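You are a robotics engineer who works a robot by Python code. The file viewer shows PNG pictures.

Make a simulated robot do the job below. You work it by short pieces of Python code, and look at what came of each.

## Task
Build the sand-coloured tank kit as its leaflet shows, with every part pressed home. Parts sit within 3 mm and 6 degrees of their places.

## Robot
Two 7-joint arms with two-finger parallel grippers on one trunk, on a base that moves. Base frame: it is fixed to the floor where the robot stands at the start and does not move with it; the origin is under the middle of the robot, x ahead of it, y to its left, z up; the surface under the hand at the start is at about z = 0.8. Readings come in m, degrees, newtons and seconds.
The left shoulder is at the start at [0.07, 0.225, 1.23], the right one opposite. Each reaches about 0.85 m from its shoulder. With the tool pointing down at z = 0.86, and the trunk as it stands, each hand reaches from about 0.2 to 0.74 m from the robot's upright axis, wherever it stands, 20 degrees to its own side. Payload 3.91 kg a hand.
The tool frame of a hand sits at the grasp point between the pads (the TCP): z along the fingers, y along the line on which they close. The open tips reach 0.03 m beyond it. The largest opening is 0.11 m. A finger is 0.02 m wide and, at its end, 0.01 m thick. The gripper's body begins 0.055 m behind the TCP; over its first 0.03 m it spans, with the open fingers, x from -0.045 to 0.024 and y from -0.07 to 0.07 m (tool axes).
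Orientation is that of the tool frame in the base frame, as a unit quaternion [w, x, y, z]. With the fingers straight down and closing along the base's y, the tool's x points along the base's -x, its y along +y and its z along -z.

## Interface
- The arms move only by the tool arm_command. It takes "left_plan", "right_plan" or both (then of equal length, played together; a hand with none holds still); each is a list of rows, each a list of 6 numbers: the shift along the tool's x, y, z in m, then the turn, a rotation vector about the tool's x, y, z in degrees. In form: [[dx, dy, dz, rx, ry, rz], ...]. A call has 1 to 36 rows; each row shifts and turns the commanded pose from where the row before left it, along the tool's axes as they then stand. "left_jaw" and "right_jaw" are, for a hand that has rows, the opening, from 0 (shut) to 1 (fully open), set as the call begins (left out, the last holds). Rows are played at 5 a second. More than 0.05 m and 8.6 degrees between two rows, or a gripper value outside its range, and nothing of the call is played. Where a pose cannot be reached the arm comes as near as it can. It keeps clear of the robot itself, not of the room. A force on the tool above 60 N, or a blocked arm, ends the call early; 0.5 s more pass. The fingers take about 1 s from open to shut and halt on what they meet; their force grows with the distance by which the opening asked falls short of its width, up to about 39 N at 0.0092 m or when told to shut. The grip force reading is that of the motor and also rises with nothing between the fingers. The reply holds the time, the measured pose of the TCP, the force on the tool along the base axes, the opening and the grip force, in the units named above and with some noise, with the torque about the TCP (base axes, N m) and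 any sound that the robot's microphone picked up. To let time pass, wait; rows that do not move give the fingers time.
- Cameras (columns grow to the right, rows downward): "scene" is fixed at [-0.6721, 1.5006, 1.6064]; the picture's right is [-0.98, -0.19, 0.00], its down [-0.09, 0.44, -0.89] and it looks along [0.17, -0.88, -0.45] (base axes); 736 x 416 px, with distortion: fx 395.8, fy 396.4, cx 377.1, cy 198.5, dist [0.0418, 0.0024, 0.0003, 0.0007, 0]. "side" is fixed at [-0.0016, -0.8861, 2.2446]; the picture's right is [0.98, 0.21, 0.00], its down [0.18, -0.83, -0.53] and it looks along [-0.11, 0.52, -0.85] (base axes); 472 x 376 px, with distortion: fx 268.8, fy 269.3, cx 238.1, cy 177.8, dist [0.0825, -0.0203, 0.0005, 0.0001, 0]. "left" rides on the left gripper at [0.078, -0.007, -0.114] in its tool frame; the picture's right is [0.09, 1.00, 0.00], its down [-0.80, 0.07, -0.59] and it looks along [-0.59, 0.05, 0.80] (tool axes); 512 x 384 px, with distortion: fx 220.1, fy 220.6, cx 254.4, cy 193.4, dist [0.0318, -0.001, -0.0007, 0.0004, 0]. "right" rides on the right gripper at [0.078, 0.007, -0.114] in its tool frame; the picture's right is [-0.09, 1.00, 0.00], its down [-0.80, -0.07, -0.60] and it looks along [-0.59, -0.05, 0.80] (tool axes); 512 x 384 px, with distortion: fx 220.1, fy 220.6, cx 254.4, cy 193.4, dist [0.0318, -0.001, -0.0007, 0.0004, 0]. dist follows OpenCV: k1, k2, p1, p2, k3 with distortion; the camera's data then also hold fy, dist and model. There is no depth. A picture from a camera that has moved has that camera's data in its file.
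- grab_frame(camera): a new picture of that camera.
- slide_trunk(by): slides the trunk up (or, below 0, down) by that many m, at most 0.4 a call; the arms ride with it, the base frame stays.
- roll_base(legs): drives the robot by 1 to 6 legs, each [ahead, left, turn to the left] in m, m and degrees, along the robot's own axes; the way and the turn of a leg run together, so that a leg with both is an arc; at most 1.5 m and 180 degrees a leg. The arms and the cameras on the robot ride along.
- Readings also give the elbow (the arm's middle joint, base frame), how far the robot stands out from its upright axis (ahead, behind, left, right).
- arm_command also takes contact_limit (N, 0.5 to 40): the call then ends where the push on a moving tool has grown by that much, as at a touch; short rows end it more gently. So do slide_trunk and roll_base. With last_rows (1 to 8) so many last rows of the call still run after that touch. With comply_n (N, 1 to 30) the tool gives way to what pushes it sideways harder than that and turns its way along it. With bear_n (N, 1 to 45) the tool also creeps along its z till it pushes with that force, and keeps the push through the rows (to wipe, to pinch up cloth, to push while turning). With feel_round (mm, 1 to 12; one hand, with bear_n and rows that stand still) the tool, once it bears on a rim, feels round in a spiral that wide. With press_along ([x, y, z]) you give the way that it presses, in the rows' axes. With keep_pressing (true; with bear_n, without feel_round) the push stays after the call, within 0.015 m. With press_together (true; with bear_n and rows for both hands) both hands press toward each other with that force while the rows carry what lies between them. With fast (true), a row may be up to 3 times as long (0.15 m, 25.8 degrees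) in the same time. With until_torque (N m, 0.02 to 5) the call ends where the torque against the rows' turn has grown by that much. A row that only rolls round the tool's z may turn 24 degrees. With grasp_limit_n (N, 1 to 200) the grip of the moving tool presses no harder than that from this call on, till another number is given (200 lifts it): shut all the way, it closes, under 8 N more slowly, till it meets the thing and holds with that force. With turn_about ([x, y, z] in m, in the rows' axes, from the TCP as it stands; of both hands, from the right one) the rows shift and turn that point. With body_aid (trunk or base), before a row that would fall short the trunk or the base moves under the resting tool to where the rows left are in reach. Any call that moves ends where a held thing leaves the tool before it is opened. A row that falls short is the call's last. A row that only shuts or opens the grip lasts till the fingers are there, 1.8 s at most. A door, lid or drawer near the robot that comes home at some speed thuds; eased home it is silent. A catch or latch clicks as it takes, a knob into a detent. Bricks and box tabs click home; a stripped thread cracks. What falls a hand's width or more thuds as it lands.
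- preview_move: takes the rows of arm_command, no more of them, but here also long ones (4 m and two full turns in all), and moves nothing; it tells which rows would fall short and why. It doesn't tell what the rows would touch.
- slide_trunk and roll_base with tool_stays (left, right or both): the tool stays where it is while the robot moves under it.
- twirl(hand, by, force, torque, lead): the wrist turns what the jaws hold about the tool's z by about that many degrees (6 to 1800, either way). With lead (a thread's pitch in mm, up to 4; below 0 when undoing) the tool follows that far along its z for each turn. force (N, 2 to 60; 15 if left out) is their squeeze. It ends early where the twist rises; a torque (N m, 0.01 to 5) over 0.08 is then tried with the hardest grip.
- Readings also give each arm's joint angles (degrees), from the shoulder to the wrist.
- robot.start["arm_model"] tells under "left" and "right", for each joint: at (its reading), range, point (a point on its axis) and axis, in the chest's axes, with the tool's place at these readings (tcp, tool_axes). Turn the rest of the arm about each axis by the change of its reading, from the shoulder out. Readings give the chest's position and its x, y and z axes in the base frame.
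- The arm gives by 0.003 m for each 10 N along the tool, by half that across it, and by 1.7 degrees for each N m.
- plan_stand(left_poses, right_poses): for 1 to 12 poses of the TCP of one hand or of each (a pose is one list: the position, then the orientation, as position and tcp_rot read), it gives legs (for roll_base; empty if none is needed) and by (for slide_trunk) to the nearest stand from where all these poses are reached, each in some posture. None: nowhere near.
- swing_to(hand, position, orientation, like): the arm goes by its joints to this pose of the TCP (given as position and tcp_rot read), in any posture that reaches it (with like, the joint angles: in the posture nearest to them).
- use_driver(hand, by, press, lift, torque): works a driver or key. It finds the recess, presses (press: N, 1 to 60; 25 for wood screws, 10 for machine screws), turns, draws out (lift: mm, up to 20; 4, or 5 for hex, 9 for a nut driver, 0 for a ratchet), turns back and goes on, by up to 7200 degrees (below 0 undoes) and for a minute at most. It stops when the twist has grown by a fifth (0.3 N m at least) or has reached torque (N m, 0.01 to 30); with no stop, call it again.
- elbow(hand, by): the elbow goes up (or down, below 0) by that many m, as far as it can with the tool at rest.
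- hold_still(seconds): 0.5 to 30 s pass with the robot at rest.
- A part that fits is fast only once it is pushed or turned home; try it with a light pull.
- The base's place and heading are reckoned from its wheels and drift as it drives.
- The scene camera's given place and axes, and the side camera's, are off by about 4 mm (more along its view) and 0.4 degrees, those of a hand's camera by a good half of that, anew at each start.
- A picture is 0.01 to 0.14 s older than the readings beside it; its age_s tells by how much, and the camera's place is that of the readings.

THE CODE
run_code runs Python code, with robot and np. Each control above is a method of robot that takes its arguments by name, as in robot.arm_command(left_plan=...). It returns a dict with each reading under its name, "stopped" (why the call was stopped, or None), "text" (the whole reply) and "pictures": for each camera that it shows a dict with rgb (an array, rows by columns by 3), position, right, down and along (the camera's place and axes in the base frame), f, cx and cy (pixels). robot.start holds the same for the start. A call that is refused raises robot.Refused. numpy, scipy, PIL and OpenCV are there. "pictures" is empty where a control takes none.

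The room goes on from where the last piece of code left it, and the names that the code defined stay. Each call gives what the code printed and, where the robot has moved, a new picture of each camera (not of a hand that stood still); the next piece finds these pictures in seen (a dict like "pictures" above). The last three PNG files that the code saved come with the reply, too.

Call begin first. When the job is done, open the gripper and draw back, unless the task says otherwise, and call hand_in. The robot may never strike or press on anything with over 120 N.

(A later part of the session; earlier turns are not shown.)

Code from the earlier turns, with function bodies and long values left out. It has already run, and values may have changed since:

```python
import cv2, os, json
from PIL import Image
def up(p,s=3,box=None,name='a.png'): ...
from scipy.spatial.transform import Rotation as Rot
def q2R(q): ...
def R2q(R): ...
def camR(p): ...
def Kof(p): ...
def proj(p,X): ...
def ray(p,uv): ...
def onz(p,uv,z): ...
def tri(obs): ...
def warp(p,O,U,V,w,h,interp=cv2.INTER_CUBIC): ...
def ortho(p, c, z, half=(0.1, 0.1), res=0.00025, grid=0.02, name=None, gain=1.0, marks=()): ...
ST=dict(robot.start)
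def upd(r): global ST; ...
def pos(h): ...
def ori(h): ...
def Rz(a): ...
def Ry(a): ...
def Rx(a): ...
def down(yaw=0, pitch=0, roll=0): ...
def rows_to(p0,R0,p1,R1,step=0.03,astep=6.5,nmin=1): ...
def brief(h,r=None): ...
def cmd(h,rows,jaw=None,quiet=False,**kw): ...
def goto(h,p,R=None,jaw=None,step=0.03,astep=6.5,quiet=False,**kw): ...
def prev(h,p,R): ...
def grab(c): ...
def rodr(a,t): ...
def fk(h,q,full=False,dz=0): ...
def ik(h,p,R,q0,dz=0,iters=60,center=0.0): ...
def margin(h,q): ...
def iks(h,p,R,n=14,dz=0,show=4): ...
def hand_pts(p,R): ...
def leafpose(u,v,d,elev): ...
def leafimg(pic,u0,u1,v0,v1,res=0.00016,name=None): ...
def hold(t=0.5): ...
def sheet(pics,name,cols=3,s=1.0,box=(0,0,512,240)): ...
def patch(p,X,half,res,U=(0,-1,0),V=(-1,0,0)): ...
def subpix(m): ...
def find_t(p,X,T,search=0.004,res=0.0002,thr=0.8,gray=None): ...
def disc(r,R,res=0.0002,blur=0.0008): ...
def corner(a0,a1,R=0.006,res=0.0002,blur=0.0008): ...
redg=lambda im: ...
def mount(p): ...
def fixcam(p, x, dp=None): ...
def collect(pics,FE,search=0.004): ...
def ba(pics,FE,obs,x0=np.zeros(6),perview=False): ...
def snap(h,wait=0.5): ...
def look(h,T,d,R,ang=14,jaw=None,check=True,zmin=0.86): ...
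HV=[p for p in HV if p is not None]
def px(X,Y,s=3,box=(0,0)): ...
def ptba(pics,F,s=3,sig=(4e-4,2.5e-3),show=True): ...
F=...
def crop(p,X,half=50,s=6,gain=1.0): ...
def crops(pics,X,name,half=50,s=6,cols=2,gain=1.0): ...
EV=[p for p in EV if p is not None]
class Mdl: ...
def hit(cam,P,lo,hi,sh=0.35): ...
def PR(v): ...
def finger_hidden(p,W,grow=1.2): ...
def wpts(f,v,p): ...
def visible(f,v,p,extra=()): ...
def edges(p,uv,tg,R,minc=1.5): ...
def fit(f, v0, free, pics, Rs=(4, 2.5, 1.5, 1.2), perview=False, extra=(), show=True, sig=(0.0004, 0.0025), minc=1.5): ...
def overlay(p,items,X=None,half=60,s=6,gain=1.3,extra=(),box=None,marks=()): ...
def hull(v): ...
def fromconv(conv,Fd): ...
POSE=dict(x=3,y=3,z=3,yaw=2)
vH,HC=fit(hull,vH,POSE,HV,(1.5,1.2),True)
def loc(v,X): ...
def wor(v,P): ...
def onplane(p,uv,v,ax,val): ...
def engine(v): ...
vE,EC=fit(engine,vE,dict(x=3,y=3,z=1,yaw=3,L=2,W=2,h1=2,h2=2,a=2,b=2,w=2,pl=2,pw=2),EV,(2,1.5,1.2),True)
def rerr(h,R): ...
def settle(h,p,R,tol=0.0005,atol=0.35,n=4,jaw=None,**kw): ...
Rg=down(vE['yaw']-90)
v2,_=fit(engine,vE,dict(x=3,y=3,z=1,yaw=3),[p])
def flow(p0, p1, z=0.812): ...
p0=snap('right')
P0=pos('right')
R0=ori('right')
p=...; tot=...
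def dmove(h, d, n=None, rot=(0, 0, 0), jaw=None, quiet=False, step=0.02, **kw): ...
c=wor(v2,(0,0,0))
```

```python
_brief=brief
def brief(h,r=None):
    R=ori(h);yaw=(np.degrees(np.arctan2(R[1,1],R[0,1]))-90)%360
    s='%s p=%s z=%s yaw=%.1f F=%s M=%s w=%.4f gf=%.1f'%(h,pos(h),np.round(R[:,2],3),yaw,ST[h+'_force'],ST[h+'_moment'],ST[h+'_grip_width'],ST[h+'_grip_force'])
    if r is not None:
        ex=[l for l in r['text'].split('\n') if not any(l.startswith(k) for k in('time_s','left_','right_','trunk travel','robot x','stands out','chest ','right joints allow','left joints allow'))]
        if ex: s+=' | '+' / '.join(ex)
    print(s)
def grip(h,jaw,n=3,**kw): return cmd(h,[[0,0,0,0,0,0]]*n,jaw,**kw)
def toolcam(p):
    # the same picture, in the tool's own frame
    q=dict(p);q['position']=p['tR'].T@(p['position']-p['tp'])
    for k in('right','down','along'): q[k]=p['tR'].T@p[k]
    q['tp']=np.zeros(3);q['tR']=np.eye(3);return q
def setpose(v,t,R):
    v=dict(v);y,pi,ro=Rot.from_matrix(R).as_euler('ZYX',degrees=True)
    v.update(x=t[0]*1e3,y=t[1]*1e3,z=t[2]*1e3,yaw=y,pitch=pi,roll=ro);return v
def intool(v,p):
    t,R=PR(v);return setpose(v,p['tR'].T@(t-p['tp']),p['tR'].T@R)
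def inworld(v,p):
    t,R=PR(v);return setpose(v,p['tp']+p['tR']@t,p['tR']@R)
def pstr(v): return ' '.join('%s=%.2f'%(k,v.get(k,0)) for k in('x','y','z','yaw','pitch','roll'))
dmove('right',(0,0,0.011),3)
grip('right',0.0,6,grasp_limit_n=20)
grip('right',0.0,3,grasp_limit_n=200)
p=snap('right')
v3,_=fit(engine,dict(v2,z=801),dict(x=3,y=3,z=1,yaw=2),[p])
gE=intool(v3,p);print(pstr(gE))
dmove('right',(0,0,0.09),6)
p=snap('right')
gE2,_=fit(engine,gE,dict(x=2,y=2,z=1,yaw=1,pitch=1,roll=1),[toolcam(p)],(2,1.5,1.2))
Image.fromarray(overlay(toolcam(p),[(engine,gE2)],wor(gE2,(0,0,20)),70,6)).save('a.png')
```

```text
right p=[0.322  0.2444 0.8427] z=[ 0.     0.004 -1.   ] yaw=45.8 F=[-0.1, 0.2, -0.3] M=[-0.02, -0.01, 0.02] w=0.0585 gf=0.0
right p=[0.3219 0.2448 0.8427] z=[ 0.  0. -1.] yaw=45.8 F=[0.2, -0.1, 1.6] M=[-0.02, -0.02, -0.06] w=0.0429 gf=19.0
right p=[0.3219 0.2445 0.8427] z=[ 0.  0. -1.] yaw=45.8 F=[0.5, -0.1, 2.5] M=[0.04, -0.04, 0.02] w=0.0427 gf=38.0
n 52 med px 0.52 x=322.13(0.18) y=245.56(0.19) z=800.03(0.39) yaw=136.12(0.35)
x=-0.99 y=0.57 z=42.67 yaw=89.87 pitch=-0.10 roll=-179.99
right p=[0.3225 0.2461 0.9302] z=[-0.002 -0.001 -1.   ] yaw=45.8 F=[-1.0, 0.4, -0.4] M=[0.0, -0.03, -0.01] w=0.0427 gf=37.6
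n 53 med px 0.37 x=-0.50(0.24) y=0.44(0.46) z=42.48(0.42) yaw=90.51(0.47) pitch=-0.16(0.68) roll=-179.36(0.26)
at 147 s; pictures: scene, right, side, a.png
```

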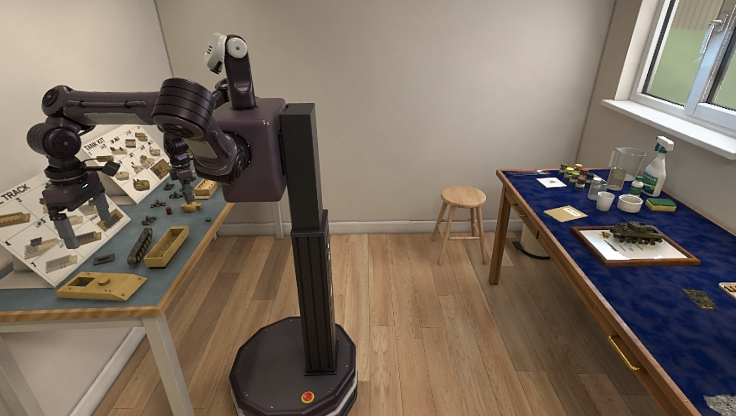

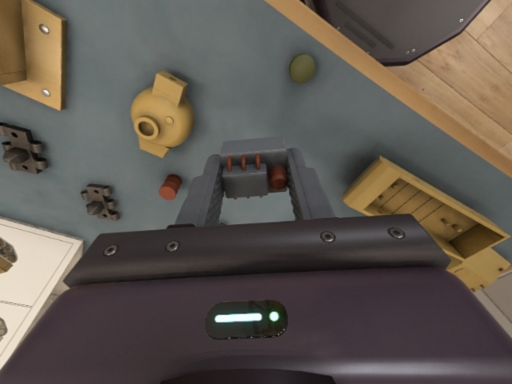

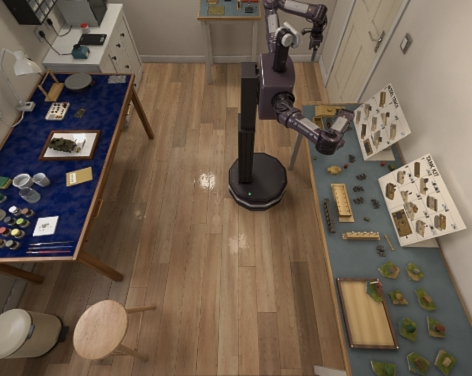

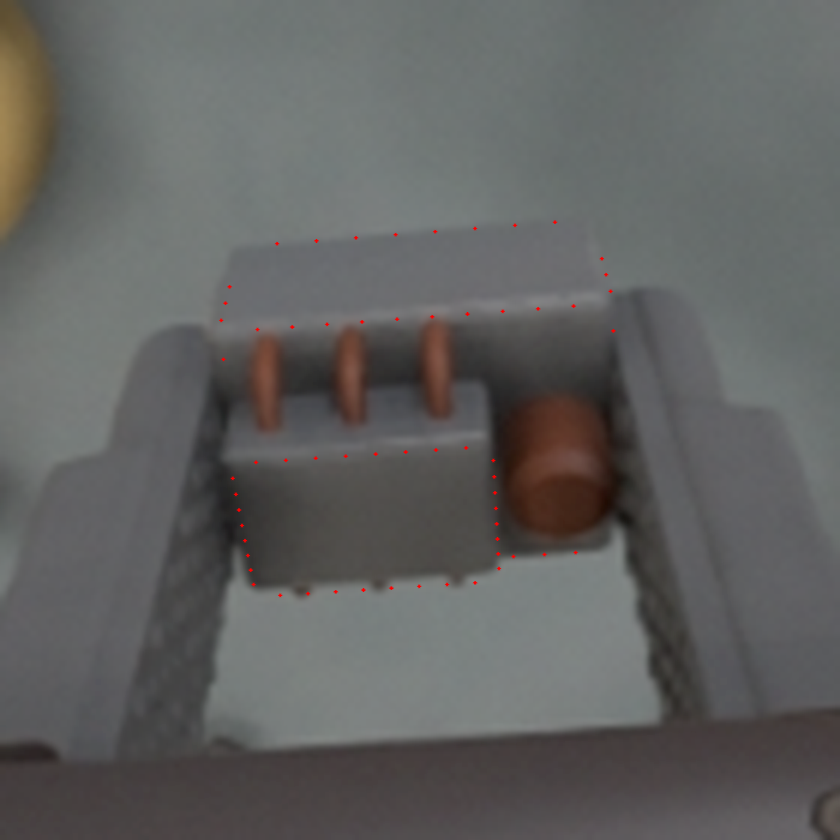

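```python
def RBf():
    x,y,h=ST['robot x, y, heading'];return np.array([x,y,0]),Rz(h)
def RB(a,l,z):
    o,R=RBf();return o+R@np.array([a,l,z])
def frame(z,x):
    z=np.array(z,float);z/=np.linalg.norm(z);x=np.array(x,float);x-=z*(x@z);x/=np.linalg.norm(x);return np.c_[x,np.cross(z,x),z]
def RBR(z,x): return RBf()[1]@frame(z,x)
def simpath(h,wps,q0=None):
    q=np.array(ST[h+'_joint angles'] if q0 is None else q0,float);p0,R0=fk(h,q);worst=99
    for p1,R1 in wps:
        rv=Rot.from_matrix(R0.T@R1).as_rotvec();n=max(3,int(np.linalg.norm(p1-p0)/0.03),int(np.degrees(np.linalg.norm(rv))/8))
        for i in range(1,n+1):
            q,e=ik(h,p0+(p1-p0)*i/n,R0@Rot.from_rotvec(rv*i/n).as_matrix(),q,0,14,0.1)
            worst=min(worst,margin(h,q) if e<2e-3 else -e*1e3)
        p0,R0=p1,R1
    return worst,q
print(ST['left_joint angles'],ST['right_joint angles'])
for nm,zz,xx in[('x up',(0,1,0),(0,0,1)),('x fwd',(0,1,0),(1,0,0)),('45',(0,1,-0.5),(1,0,0)),('45b',(0.5,1,-0.3),(0,0,1))]:
    print('right',nm);iks('right',RB(0.42,-0.02,1.1),RBR(zz,xx),n=6,show=2)
for nm,zz,xx in[('x up',(0,-1,0),(0,0,1)),('x fwd',(0,-1,0),(1,0,0)),('x back',(0,-1,0),(-1,0,0)),('x down',(0,-1,0),(0,0,-1))]:
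    print('left',nm);iks('left',RB(0.42,0.09,1.08),RBR(zz,xx),n=6,show=2)
for yaw in (0,90,180,270):
    print('left down',yaw);iks('left',RB(0.40,0.1,0.88),down(12.5+yaw),n=6,show=2)
```

```text
[18.0, 131.7, -2.9, 123.8, -80.1, 42.8, 119.8] [106.4, 58.2, -115.7, 121.3, -75.6, 1.4, 118.0]
right x up
   [  33.   55.  -42.  118.  -30.   33. -122.] margin 26 elbow [ 0.16 -0.02  1.08]
   [  52.   63.  -67.  118.  -13.   35. -115.] margin 26 elbow [ 0.18 -0.04  1.14]
right x fwd
   [ 25.  48. -29. 117. -43.  31. -38.] margin 27 elbow [0.15 0.   1.04]
   [ 34.  56. -43. 118. -29.  34. -32.] margin 26 elbow [ 0.16 -0.02  1.08]
right 45
   [ 62.  57. -56. 120. -49.  22. -22.] margin 24 elbow [ 0.21 -0.01  1.15]
   [ 78.  61. -76. 121. -38.  25. -18.] margin 23 elbow [ 0.21 -0.02  1.19]
right 45b
   [  19.   51.  -23.  136.  -41.   -9. -112.] margin 8 elbow [ 0.13 -0.02  1.05]
   [  52.   69.  -63.  137.  -17.   -6. -104.] margin 7 elbow [ 0.16 -0.06  1.16]
left x up
   [  27.   67.  -40.  115.  -26.   47. -124.] margin 29 elbow [-0.08  0.91  1.12]
   [  47.   73.  -65.  116.  -11.   48. -117.] margin 28 elbow [-0.08  0.92  1.16]
left x fwd
   [ 17.  58. -23. 114. -42.  44. -41.] margin 30 elbow [-0.08  0.89  1.07]
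   [ 28.  68. -41. 116. -25.  47. -33.] margin 28 elbow [-0.08  0.91  1.12]
left x back
   [ 14.  50. -14. 113. -55.  40. 134.] margin 29 elbow [-0.08  0.86  1.04]
left x down
   [ 17.  58. -22. 114. -43.  43.  49.] margin 30 elbow [-0.08  0.88  1.07]
   [ 45.  73. -63. 116. -12.  48.  62.] margin 28 elbow [-0.08  0.92  1.16]
left down 0
   [  90.   32. -106.  110.  -75.   -5.  167.] margin 5 elbow [0.13 0.82 1.22]
left down 90
   [  99.   30. -116.  111.  -67.   -1. -100.] margin 17 elbow [0.14 0.81 1.26]
left down 180
   [  97.   30. -114.  111.  -69.   -2.  -11.] margin 15 elbow [0.14 0.82 1.25]
left down 270
at 147 s; pictures: none, as the robot has not moved
```

```python
def go(h,p,R,jaw=None,quiet=True,**kw):
    rows=rows_to(pos(h),ori(h),p,R,0.04,8)
    t=robot.preview_move(**{h+'_plan':rows})['text']
    if 'fall short' in t or 'every row is in reach' not in t:
        print(t);raise RuntimeError('not in reach')
    r=goto(h,p,R,jaw,quiet=quiet,**kw)
    if r.get('stopped'): raise RuntimeError('stopped')
    return r
def HD(): return ST['robot x, y, heading'][2]
go('right',RB(0.42,-0.15,1.02),down(HD()+180))
go('left',RB(0.36,0.36,1.10),down(HD()-85))
go('left',RB(0.38,0.28,1.08),down(HD()-175))
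go('right',RB(0.44,-0.05,1.08),RBR((0,1,0),(1,0,0)))
go('left',RB(0.40,0.15,1.08),RBR((0,-1,0),(1,0,0)))
go('left',RB(0.40,0.045,1.08),RBR((0,-1,0),(1,0,0)))
UE=snap('left');UEr=snap('right',0)
print(ST['left_joint angles'],ST['right_joint angles'])
ve=inworld(gE2,UEr)
Image.fromarray(overlay(UE,[(engine,ve)],wor(ve,(0,0,0)),70,7,1.6)).save('a.png')
```

```text
[-63.9, 126.7, 24.2, 119.8, 42.1, 35.3, -7.6] [84.7, 65.5, -110.1, 114.4, 10.9, 41.9, -16.9]
at 169 s; pictures: scene, right, left, side, a.png
```

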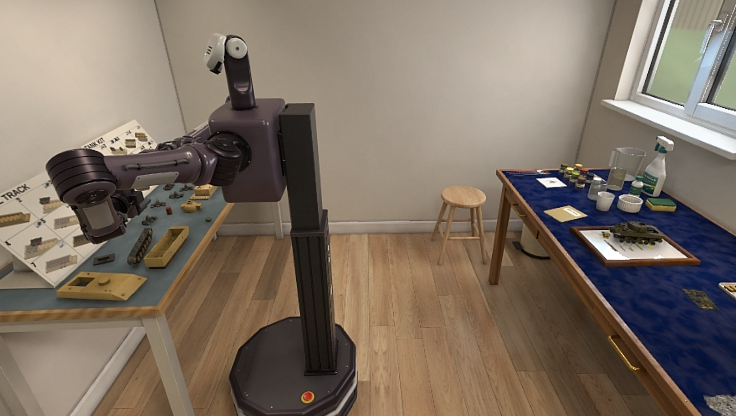

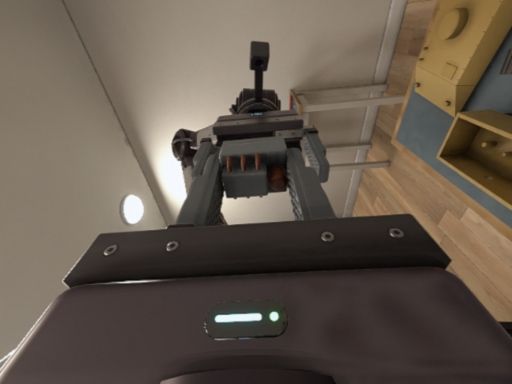

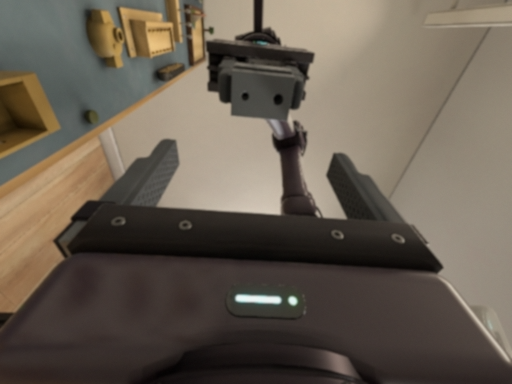

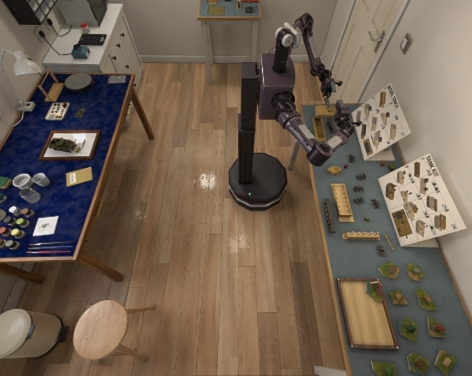

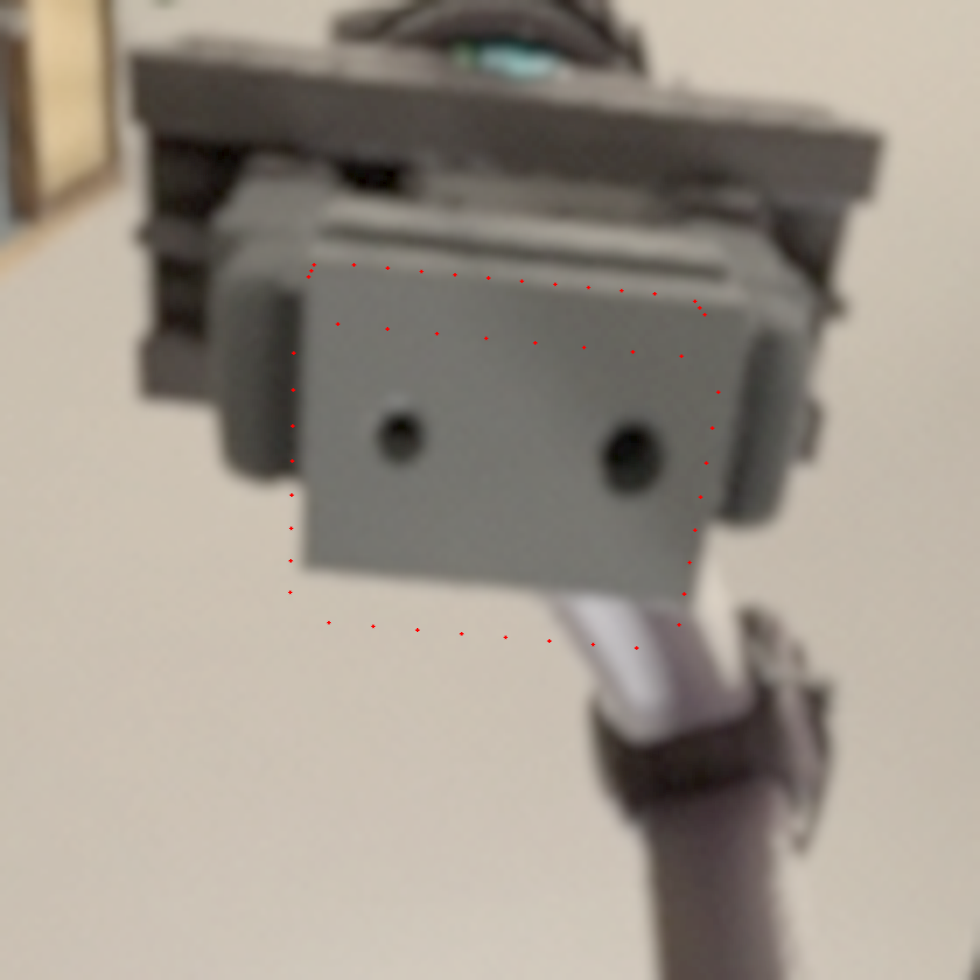

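```python
go('left',RB(0.40,0.25,1.10),RBR((0,-1,0),(1,0,0)))
go('left',RB(0.36,0.38,1.10),down(HD()+180))
o=iks('left',RB(0.34,0.40,1.05),down(HD()+180),n=6,show=3)
print(ST['left_joint angles'])
def hullR(v=None): return Rz((v or vH)['yaw'])
def target_tool(vpart_world,g):
    t,R=PR(vpart_world);tg,Rg=PR(g);TR=R@Rg.T;return t-TR@tg,TR
def at(v,P,yaw=0):
    t,R=PR(v);return setpose({},wor(v,P),R@Rz(yaw))
gE=dict(gE2,x=-0.7,y=0.3,z=42.3,yaw=90,pitch=0,roll=180)
go('right',RB(0.42,-0.02,1.03),down(HD()+180))
tp,TR=target_tool(at(vH,(40,0,12)),gE)
go('right',tp+[0,0,0.03],TR);go('right',tp,TR,step=0.01)
p=snap('right');brief('right');print(ST['right_joint angles'])
vH1,_=fit(hull,vH,dict(x=3,y=3,z=2,yaw=1,pitch=0.3,roll=0.3),[p],extra=[(engine,inworld(gE,p))])
def rel(vref,vp):
    t,R=PR(vref);t2,R2=PR(vp);return setpose({},R.T@(t2-t),R.T@R2)
print('engine in hull',pstr(rel(vH1,inworld(gE,p))))
Image.fromarray(overlay(p,[(hull,vH1),(engine,inworld(gE,p))],box=(120,0,512,220),s=4)).save('a.png')
```

```text
[  6. 128. -12. 126. -64.  28. -54.] margin 18 elbow [-0.15  0.86  1.41]
   [138. -19. 118. 127.  55.  30. -15.] margin 4 elbow [0.12 0.59 1.44]
[4.4, 146.7, -9.7, 125.3, -47.5, 41.8, -45.0]
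right p=[0.2553 0.5408 0.9032] z=[-0.002  0.004 -1.   ] yaw=192.4 F=[0.4, -0.5, -1.3] M=[-0.03, -0.02, 0.01] w=0.0427 gf=37.7
[107.8, -3.2, -118.7, 97.2, -58.4, 13.9, 9.9]
n 145 med px 0.10 x=243.72(0.16) y=578.28(0.10) z=845.76(0.42) yaw=-77.66(0.05) pitch=-0.30(0.15) roll=-0.27(0.10)
engine in hull x=39.42 y=2.61 z=14.94 yaw=0.14 pitch=0.37 roll=0.38
at 180 s; pictures: scene, right, left, side, a.png
```

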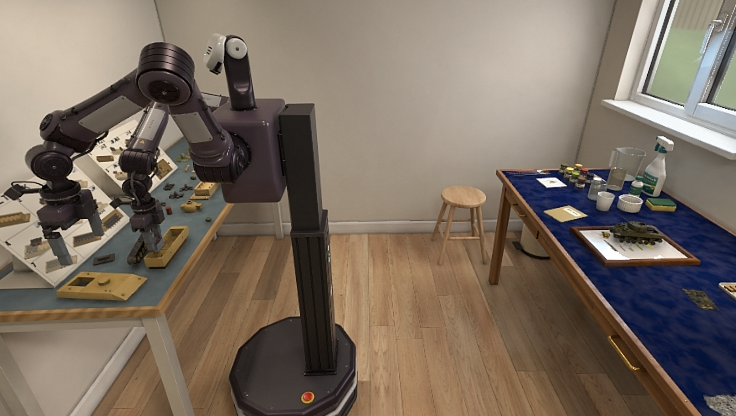

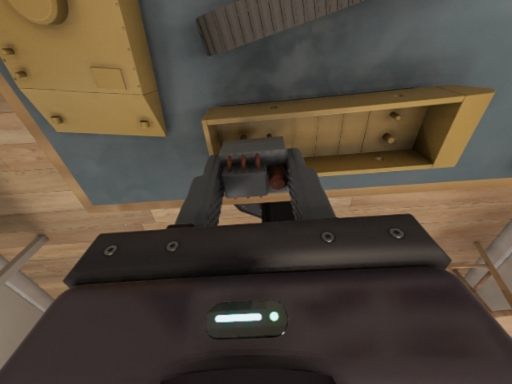

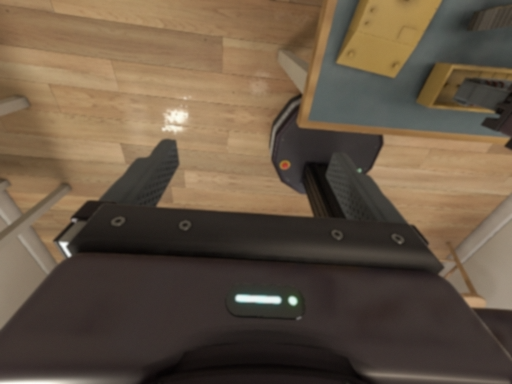

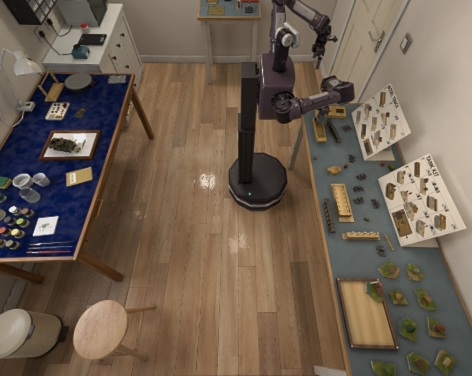

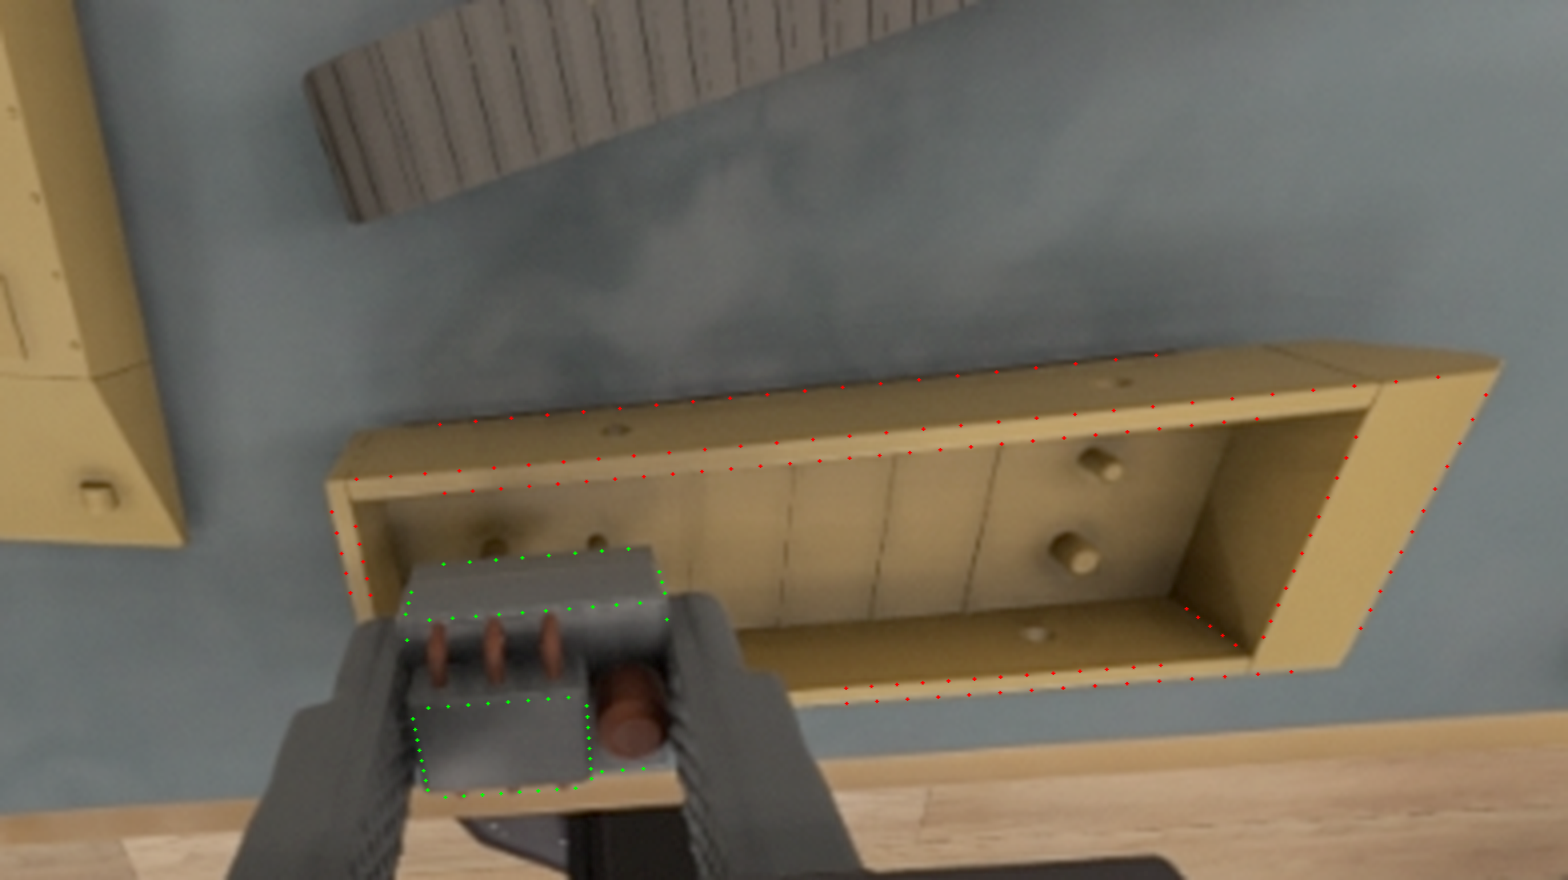

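```python
FREE6=dict(x=3,y=3,z=2,yaw=1,pitch=0.3,roll=0.3)
REF={'f':hull,'v':vH1};HELD={'f':engine,'g':gE,'h':'right'}
def measure(name=None,box=(100,0,512,230),s=3,Rs=(4,2.5,1.5,1.2),quiet=False):
    h=HELD['h'];p=snap(h);vw=inworld(HELD['g'],p)
    v0=dict(REF['v'],pitch=0,roll=0)
    v,_=fit(REF['f'],v0,FREE6,[p],Rs,extra=[(HELD['f'],vw)],show=not quiet);REF['v']=v;REF['p']=p
    r=rel(v,vw);print('  part in ref:',pstr(r),'F',ST[h+'_force'])
    if name: Image.fromarray(overlay(p,[(REF['f'],v),(HELD['f'],vw)],box=box,s=s)).save(name)
    return r
def correct(r,T,yaw=0,tilt=False,gain=1.0,step=0.008,amin=0.45,**kw):
    # move the held part from r (pose in ref) to T (mm in ref)
    h=HELD['h'];R=PR(REF['v'])[1]
    d=R@((np.array(T,float)-[r['x'],r['y'],r['z']])*1e-3)*gain
    e=(yaw-r['yaw']+180)%360-180
    a=np.array([0,0,e if abs(e)>amin else 0.])
    if tilt:
        Rw=Rot.from_matrix(Rz(r['yaw'])@PR(r)[1].T).as_rotvec();a=a+np.degrees(R@Rw)*0.8
    c=wor(REF['v'],[r['x'],r['y'],r['z']])-pos(h)
    d=d+c-Rot.from_rotvec(np.radians(a)).as_matrix()@c
    return dmove(h,d,max(2,int(np.ceil(np.linalg.norm(d)/step))),rot=a,quiet=True,**kw)
r=rel(vH1,inworld(gE,p))
correct(r,(40,0,-5));r=measure()
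correct(r,(40,0,-18),contact_limit=4);r=measure('a.png')
```

```text
n 142 med px 0.09 x=242.46(0.16) y=578.51(0.10) z=845.11(0.39) yaw=-77.57(0.06) pitch=-0.66(0.14) roll=-0.22(0.08)
  part in ref: x=40.12 y=2.22 z=-4.56 yaw=-0.02 pitch=0.79 roll=0.21 F [-0.5, -0.3, 0.0]
n 117 med px 0.12 x=240.95(0.24) y=578.39(0.14) z=842.18(0.57) yaw=-77.98(0.08) pitch=0.22(0.21) roll=2.39(0.10)
  part in ref: x=41.11 y=0.22 z=-13.35 yaw=0.38 pitch=-0.30 roll=-2.30 F [0.6, -0.6, 0.0]
at 183 s; pictures: scene, right, side, a.png
```

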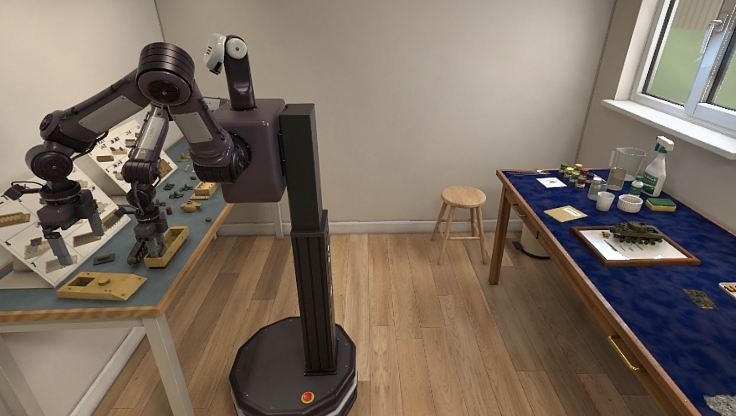

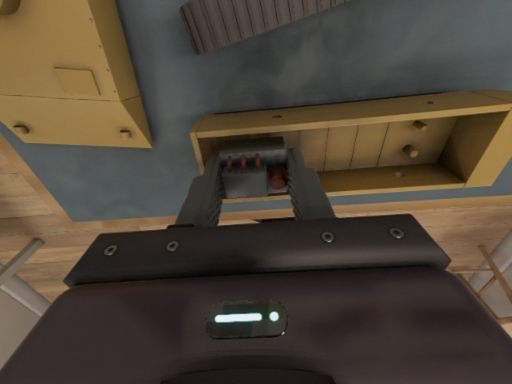

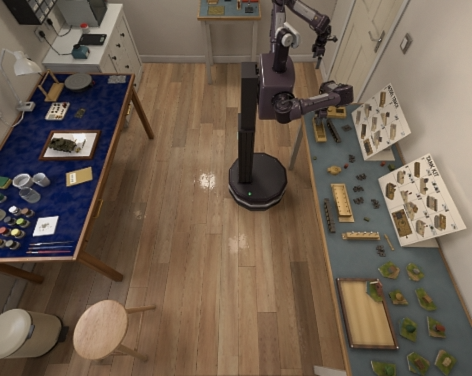

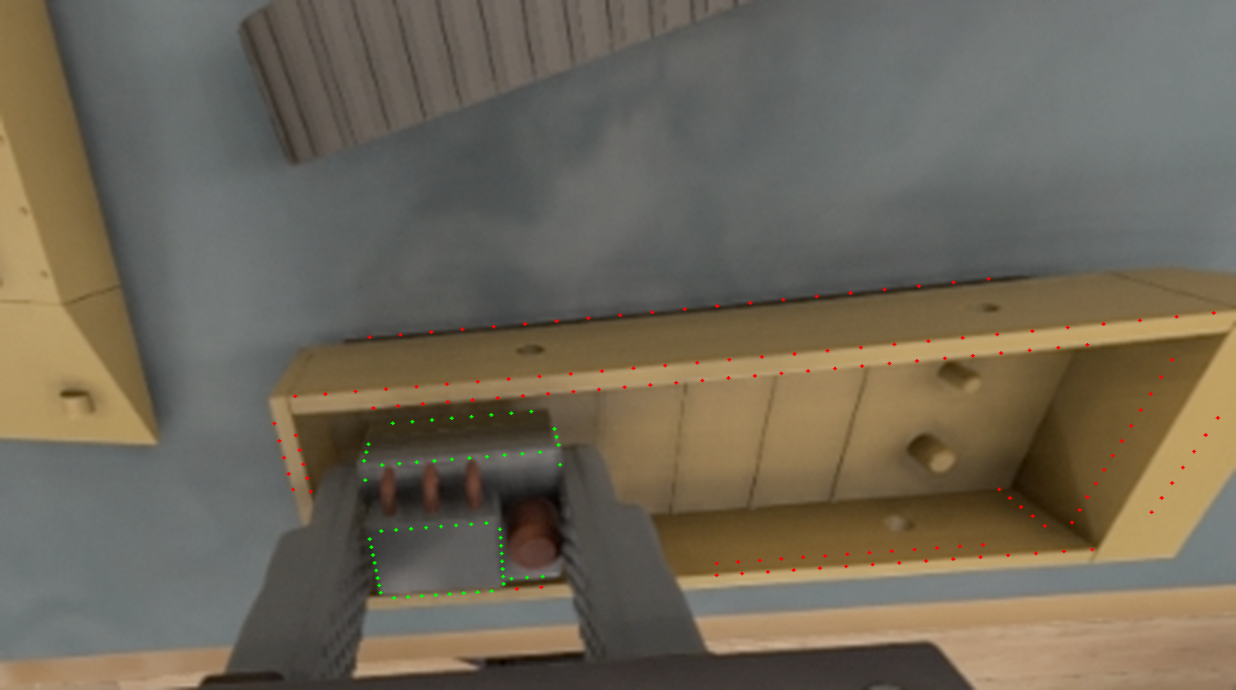

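```python
def gradimg(p):
    if '_g' not in p:
        im=cv2.GaussianBlur(p['rgb'].astype(np.float32),(0,0),0.6)
        gx=cv2.Sobel(im,cv2.CV_32F,1,0,ksize=1)/2;gy=cv2.Sobel(im,cv2.CV_32F,0,1,ksize=1)/2
        p['_g']=(gx,gy)
    return p['_g']
def coarse(f,v,p,rng=(4,4,3),st=0.6,yaws=(0,),extra=()):
    gx,gy=gradimg(p);best=(-1,None)
    G=np.stack(np.meshgrid(*[np.arange(-np.floor(r/st),np.floor(r/st)+0.1)*st for r in rng],indexing='ij'),-1).reshape(-1,3)
    for dy in yaws:
        v1=dict(v,yaw=v['yaw']+dy)
        vis,uv,tg=visible(f,v1,p,extra);W=wpts(f,v1,p)[3][vis];nr=np.c_[-tg[vis,1],tg[vis,0]]
        J=np.stack([(proj(p,W+e*1e-3)-proj(p,W-e*1e-3))/2 for e in np.eye(3)],-1)
        U=(uv[vis][None]+np.einsum('nij,gj->gni',J,G)).astype(np.float32)
        sc=np.zeros(len(G))
        for a in range(0,len(G),20000):
            u=U[a:a+20000]
            g=cv2.remap(gx,u[...,0],u[...,1],cv2.INTER_LINEAR)*nr[None,:,0,None]+cv2.remap(gy,u[...,0],u[...,1],cv2.INTER_LINEAR)*nr[None,:,1,None]
            sc[a:a+20000]=np.minimum(np.linalg.norm(g,axis=2),20).mean(1)
        k=sc.argmax()
        if sc[k]>best[0]: best=(sc[k],dict(v1,x=v['x']+G[k,0],y=v['y']+G[k,1],z=v['z']+G[k,2]))
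    return best[1]
def locate(f,v,p,rng=(4,4,3),yaws=(-0.6,0,0.6),extra=(),free=None,show=True,st=0.6,Rs=(1.8,1.4,1.2)):
    v1=coarse(f,v,p,rng,st,yaws,extra)
    return fit(f,v1,free or FREE6,[p],Rs,extra=extra,show=show)[0]
FREE6=dict(x=3,y=3,z=2,yaw=1,pitch=0.2,roll=0.2)
def measure(name=None,box=(100,0,512,230),s=3,quiet=False,rng=(4,4,3),yaws=(-0.6,0,0.6),p=None):
    h=HELD['h'];p=p or snap(h);vw=inworld(HELD['g'],p)
    v0=dict(REF['v'],pitch=0,roll=0,z=REF['z'])
    v=locate(REF['f'],v0,p,rng,yaws,[(HELD['f'],vw)],show=not quiet);REF['v']=v;REF['p']=p
    r=rel(v,vw);print('  part in ref:',pstr(r),'F',ST[h+'_force'])
    if name: Image.fromarray(overlay(p,[(REF['f'],v),(HELD['f'],vw)],box=box,s=s)).save(name)
    return r
REF.update(v=vH1,z=846.5)
r=measure('a.png');brief('right')
```

```text
n 141 med px 0.09 x=242.73(0.14) y=577.13(0.09) z=847.51(0.27) yaw=-77.83(0.05) pitch=-0.23(0.11) roll=-0.10(0.07)
  part in ref: x=39.40 y=-0.67 z=-18.86 yaw=0.21 pitch=0.13 roll=0.21 F [0.5, -0.6, 0.0]
right p=[0.2509 0.5389 0.8711] z=[-0.002  0.004 -1.   ] yaw=192.4 F=[0.5, -0.6, 0.0] M=[-0.01, -0.02, 0.02] w=0.0427 gf=37.9
at 184 s; pictures: scene, side, a.png
```

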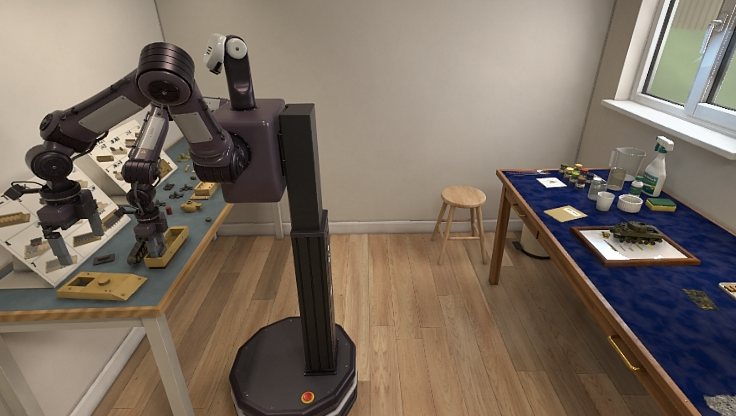

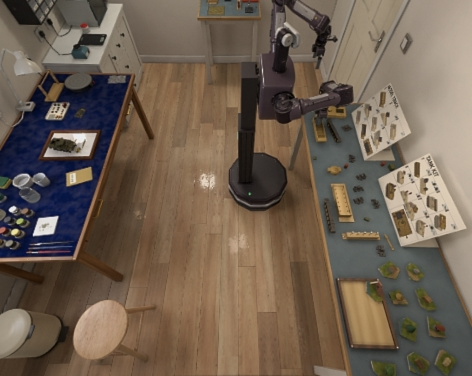

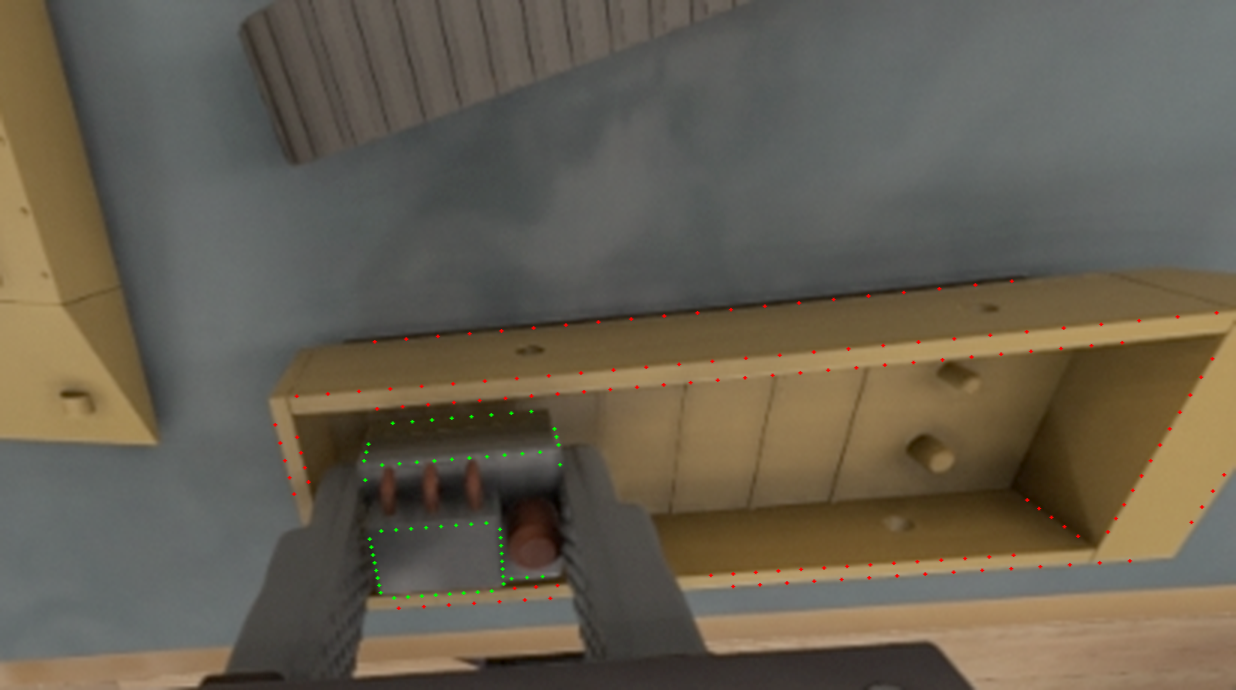

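```python
correct(r,(40,0,-21),step=0.001,contact_limit=3);r=measure(quiet=True)
rr=dmove('right',(0,0,-0.010),10,contact_limit=4)
r=measure('a.png',quiet=True)
```

```text
right p=[0.2509 0.5387 0.8703] z=[-0.002  0.002 -1.   ] yaw=192.4 F=[-1.1, 0.6, 0.6] M=[0.0, -0.01, 0.01] w=0.0427 gf=37.9 | stopped in row 3 (right hand): the force on the tool changed by as much as was asked; the commanded pose now lies on the row's line, as far along as the tool got
  part in ref: x=39.52 y=-0.66 z=-19.47 yaw=0.18 pitch=0.15 roll=0.19 F [-0.8, -0.1, 0.4]
right p=[0.2508 0.5387 0.8703] z=[-0.002  0.002 -1.   ] yaw=192.4 F=[-0.8, -0.3, -0.5] M=[0.05, 0.01, 0.03] w=0.0427 gf=38.1 | stopped in row 3 (right hand): the force on the tool changed by as much as was asked; the commanded pose now lies on the row's line, as far along as the tool got
  part in ref: x=39.56 y=-0.81 z=-19.85 yaw=-0.03 pitch=0.12 roll=0.14 F [1.0, -0.1, 1.8]
at 187 s; pictures: scene, side, a.png
```

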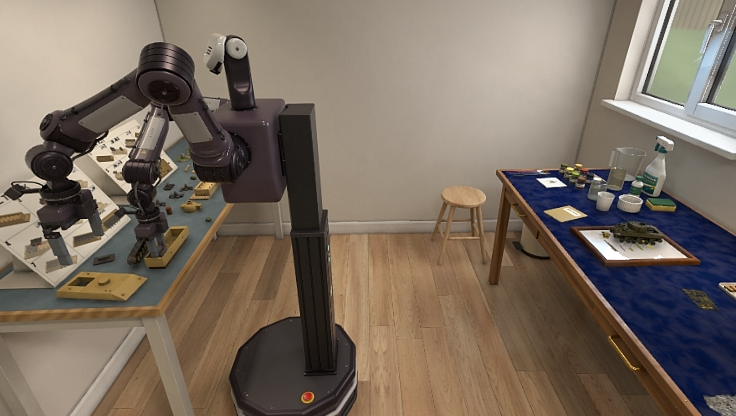

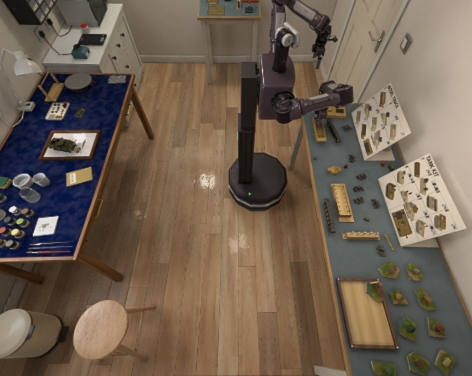

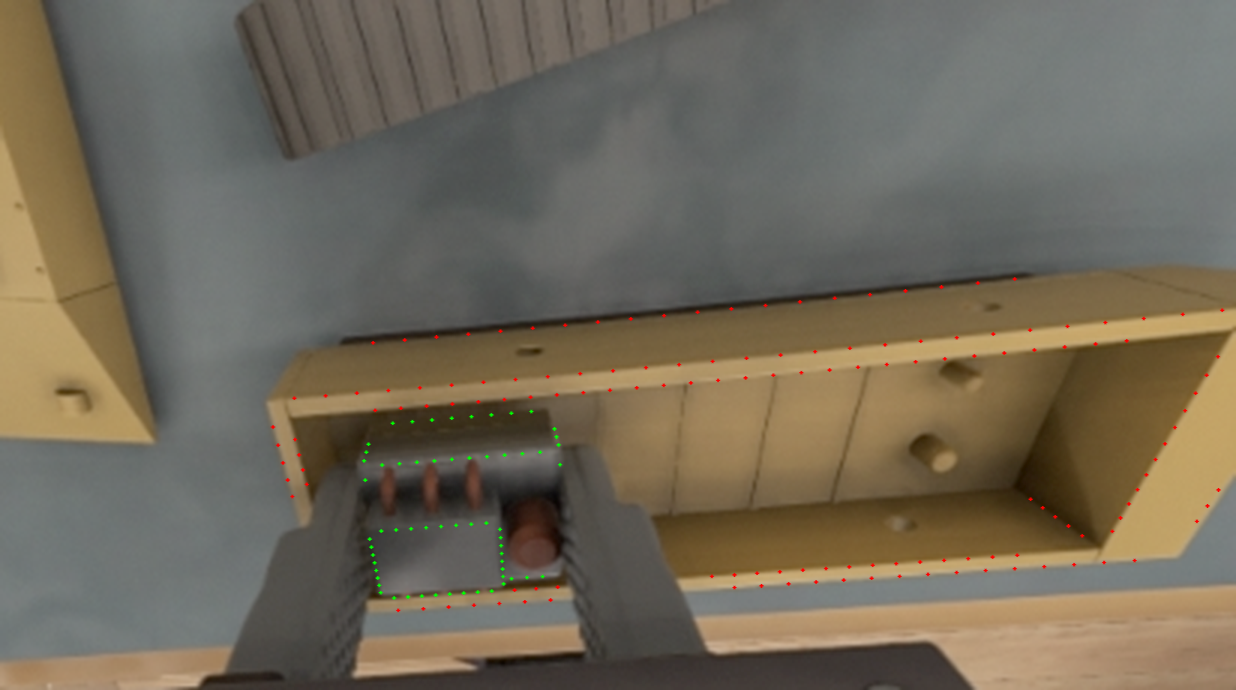

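```python
Z6=[0,0,0,0,0,0]
rr=cmd('right',[Z6]*5,bear_n=15,feel_round=3)
r=measure('a.png')
```

```text
right p=[0.252  0.5402 0.8592] z=[ 0.002  0.002 -1.   ] yaw=191.6 F=[-1.0, 3.3, 8.9] M=[-0.1, 0.04, 0.1] w=0.0427 gf=37.8 | the right tool went since the first touch: [0.0025, 0.001, 0.0]
n 138 med px 0.07 x=242.40(0.13) y=579.59(0.10) z=846.54(0.22) yaw=-78.13(0.05) pitch=-0.18(0.09) roll=-0.08(0.07)
  part in ref: x=40.80 y=0.68 z=-29.76 yaw=-0.35 pitch=0.20 roll=0.18 F [-0.7, 2.3, 8.5]
at 206 s; pictures: scene, right, side, a.png
```

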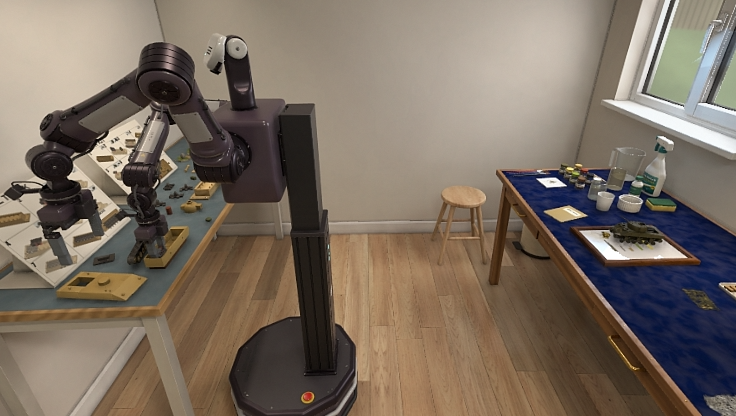

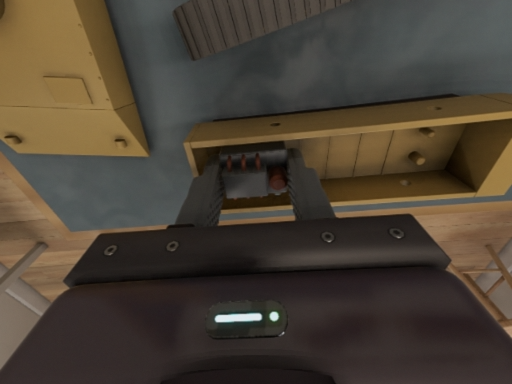

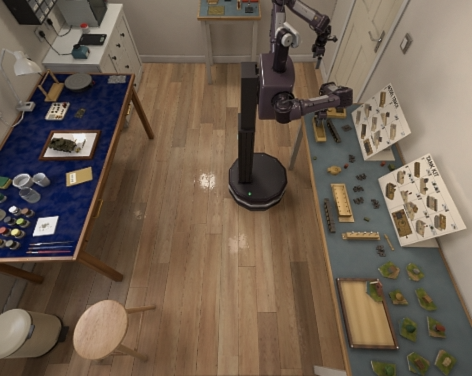

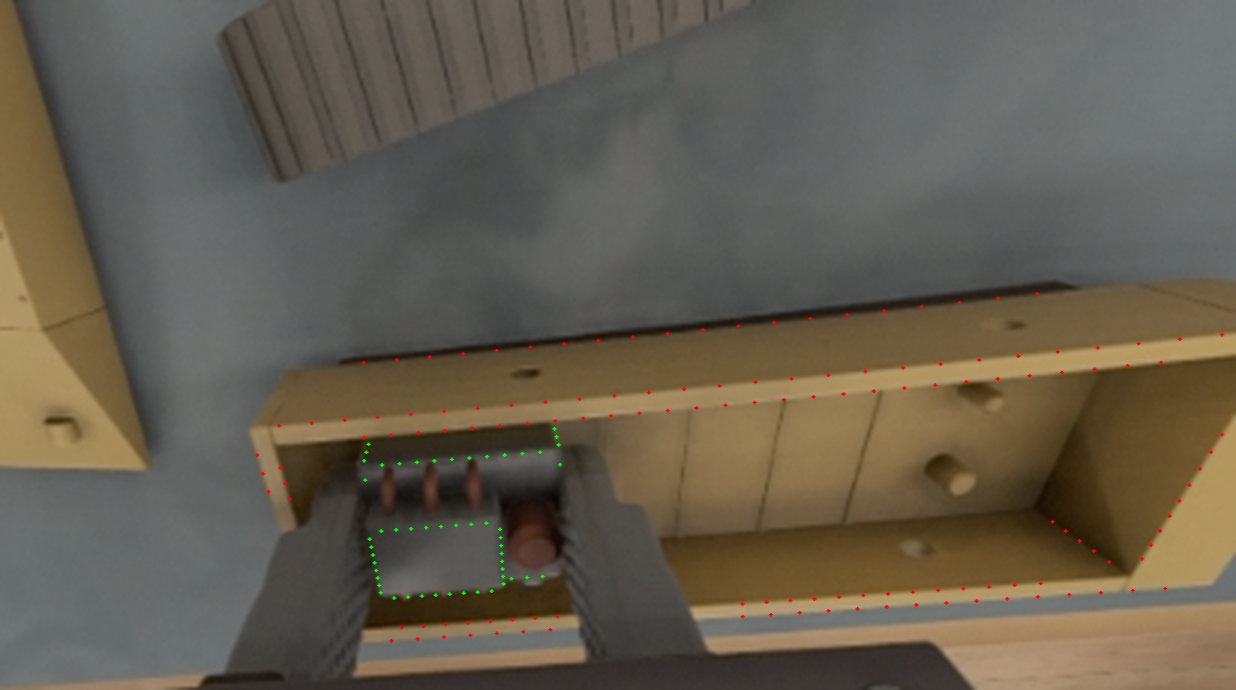

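```python
rr=cmd('right',[Z6]*10,bear_n=28)
r=measure(quiet=True)
print(rr['text'])
```

```text
right p=[0.2521 0.5402 0.859 ] z=[ 0.  0. -1.] yaw=191.9 F=[-3.2, -1.1, 26.9] M=[-0.18, 0.12, -0.07] w=0.0427 gf=37.8
  part in ref: x=40.77 y=0.73 z=-29.75 yaw=0.09 pitch=0.20 roll=0.19 F [-1.3, -0.2, 27.1]
time_s: 207.7
left_position: [0.1564, 0.8437, 1.1021]
left_tcp_rot: [0.001, 0.994, 0.111, 0.003]
left_force: [-0.6, -0.2, -0.4]
left_mean force: [-0.02, 0.01, 0.07]
left_moment: [0.0, 0.01, 0.06]
left_grip_width: 0.11
left_grip_force: 0.2
left_joint angles: [4.0, 146.9, -9.4, 124.9, -47.4, 42.2, -44.8]
left_elbow: [-0.1306, 0.792, 1.4757]
right_position: [0.2521, 0.5402, 0.859]
right_tcp_rot: [0.0, 0.995, 0.104, 0.0]
right_force: [-3.2, -1.1, 26.9]
right_mean force: [-1.59, 0.08, 25.77]
right_moment: [-0.18, 0.12, -0.07]
right_grip_width: 0.0427
right_grip_force: 37.8
right_joint angles: [100.7, -4.5, -120.8, 93.1, -57.8, 8.9, 7.8]
right_elbow: [0.2822, 0.2909, 1.268]
right joints allow a turn about the tool's z of: [180.0, -120.0]
trunk travel left (down, up): [-0.72, 0.22]
robot x, y, heading: [-0.1132, 0.3948, 12.5]
stands out: [0.493, 0.265, 0.466, 0.284]
chest position: [-0.1134, 0.3956, 1.2261]
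chest axes: [[0.9762, 0.2167, -0.0009], [-0.2167, 0.9762, -0.0015], [0.0005, 0.0017, 1.0]]
at 208 s; pictures: scene, side
```

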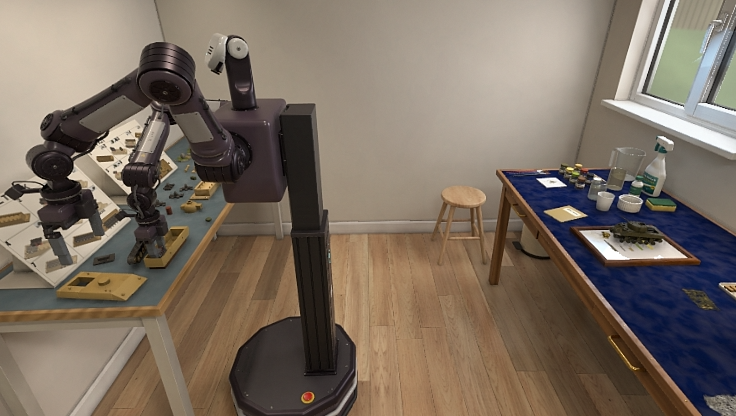

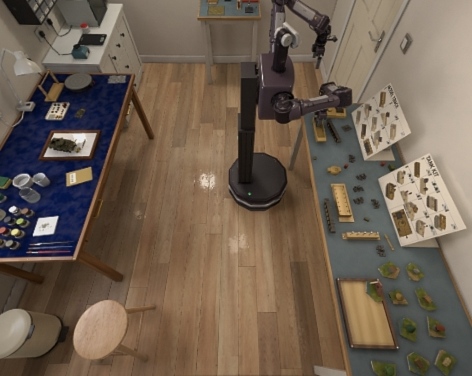

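```python
def Fm(h,t=0.6):
    r=hold(t);return np.array(r.get(h+'_mean force',r[h+'_force']))
def unload(h,axis=(0,0,1),lim=2.0,k=0.00028):
    axis=np.array(axis,float)
    for i in range(8):
        f=Fm(h,0.5)@axis
        if f<lim: break
        dmove(h,axis*max(0.0007,(f-lim*0.3)*k*0.85),2,quiet=True)
    print('unloaded',Fm(h,0.5),pos(h))
unload('right')
for i in range(2):
    dmove('right',(0,0,0.002),3,quiet=True);print(Fm('right',1.0),pos('right'))
r=measure('a.png',rng=(3,3,6));print(pstr(REF['v']))
```

```text
unloaded [0.86 0.88 1.89] [0.2531 0.5382 0.8613]
[-0.21  0.07  0.11] [0.2526 0.5388 0.8606]
[ 0.01 -0.45 -0.03] [0.2534 0.5384 0.862 ]
n 140 med px 0.06 x=244.05(0.13) y=577.46(0.09) z=846.62(0.23) yaw=-78.18(0.05) pitch=-0.06(0.09) roll=-0.02(0.07)
  part in ref: x=40.35 y=0.53 z=-26.97 yaw=0.08 pitch=0.16 roll=0.11 F [-0.7, -0.8, -1.2]
x=244.05 y=577.46 z=846.62 yaw=-78.18 pitch=-0.06 roll=-0.02
at 217 s; pictures: scene, right, side, a.png
```

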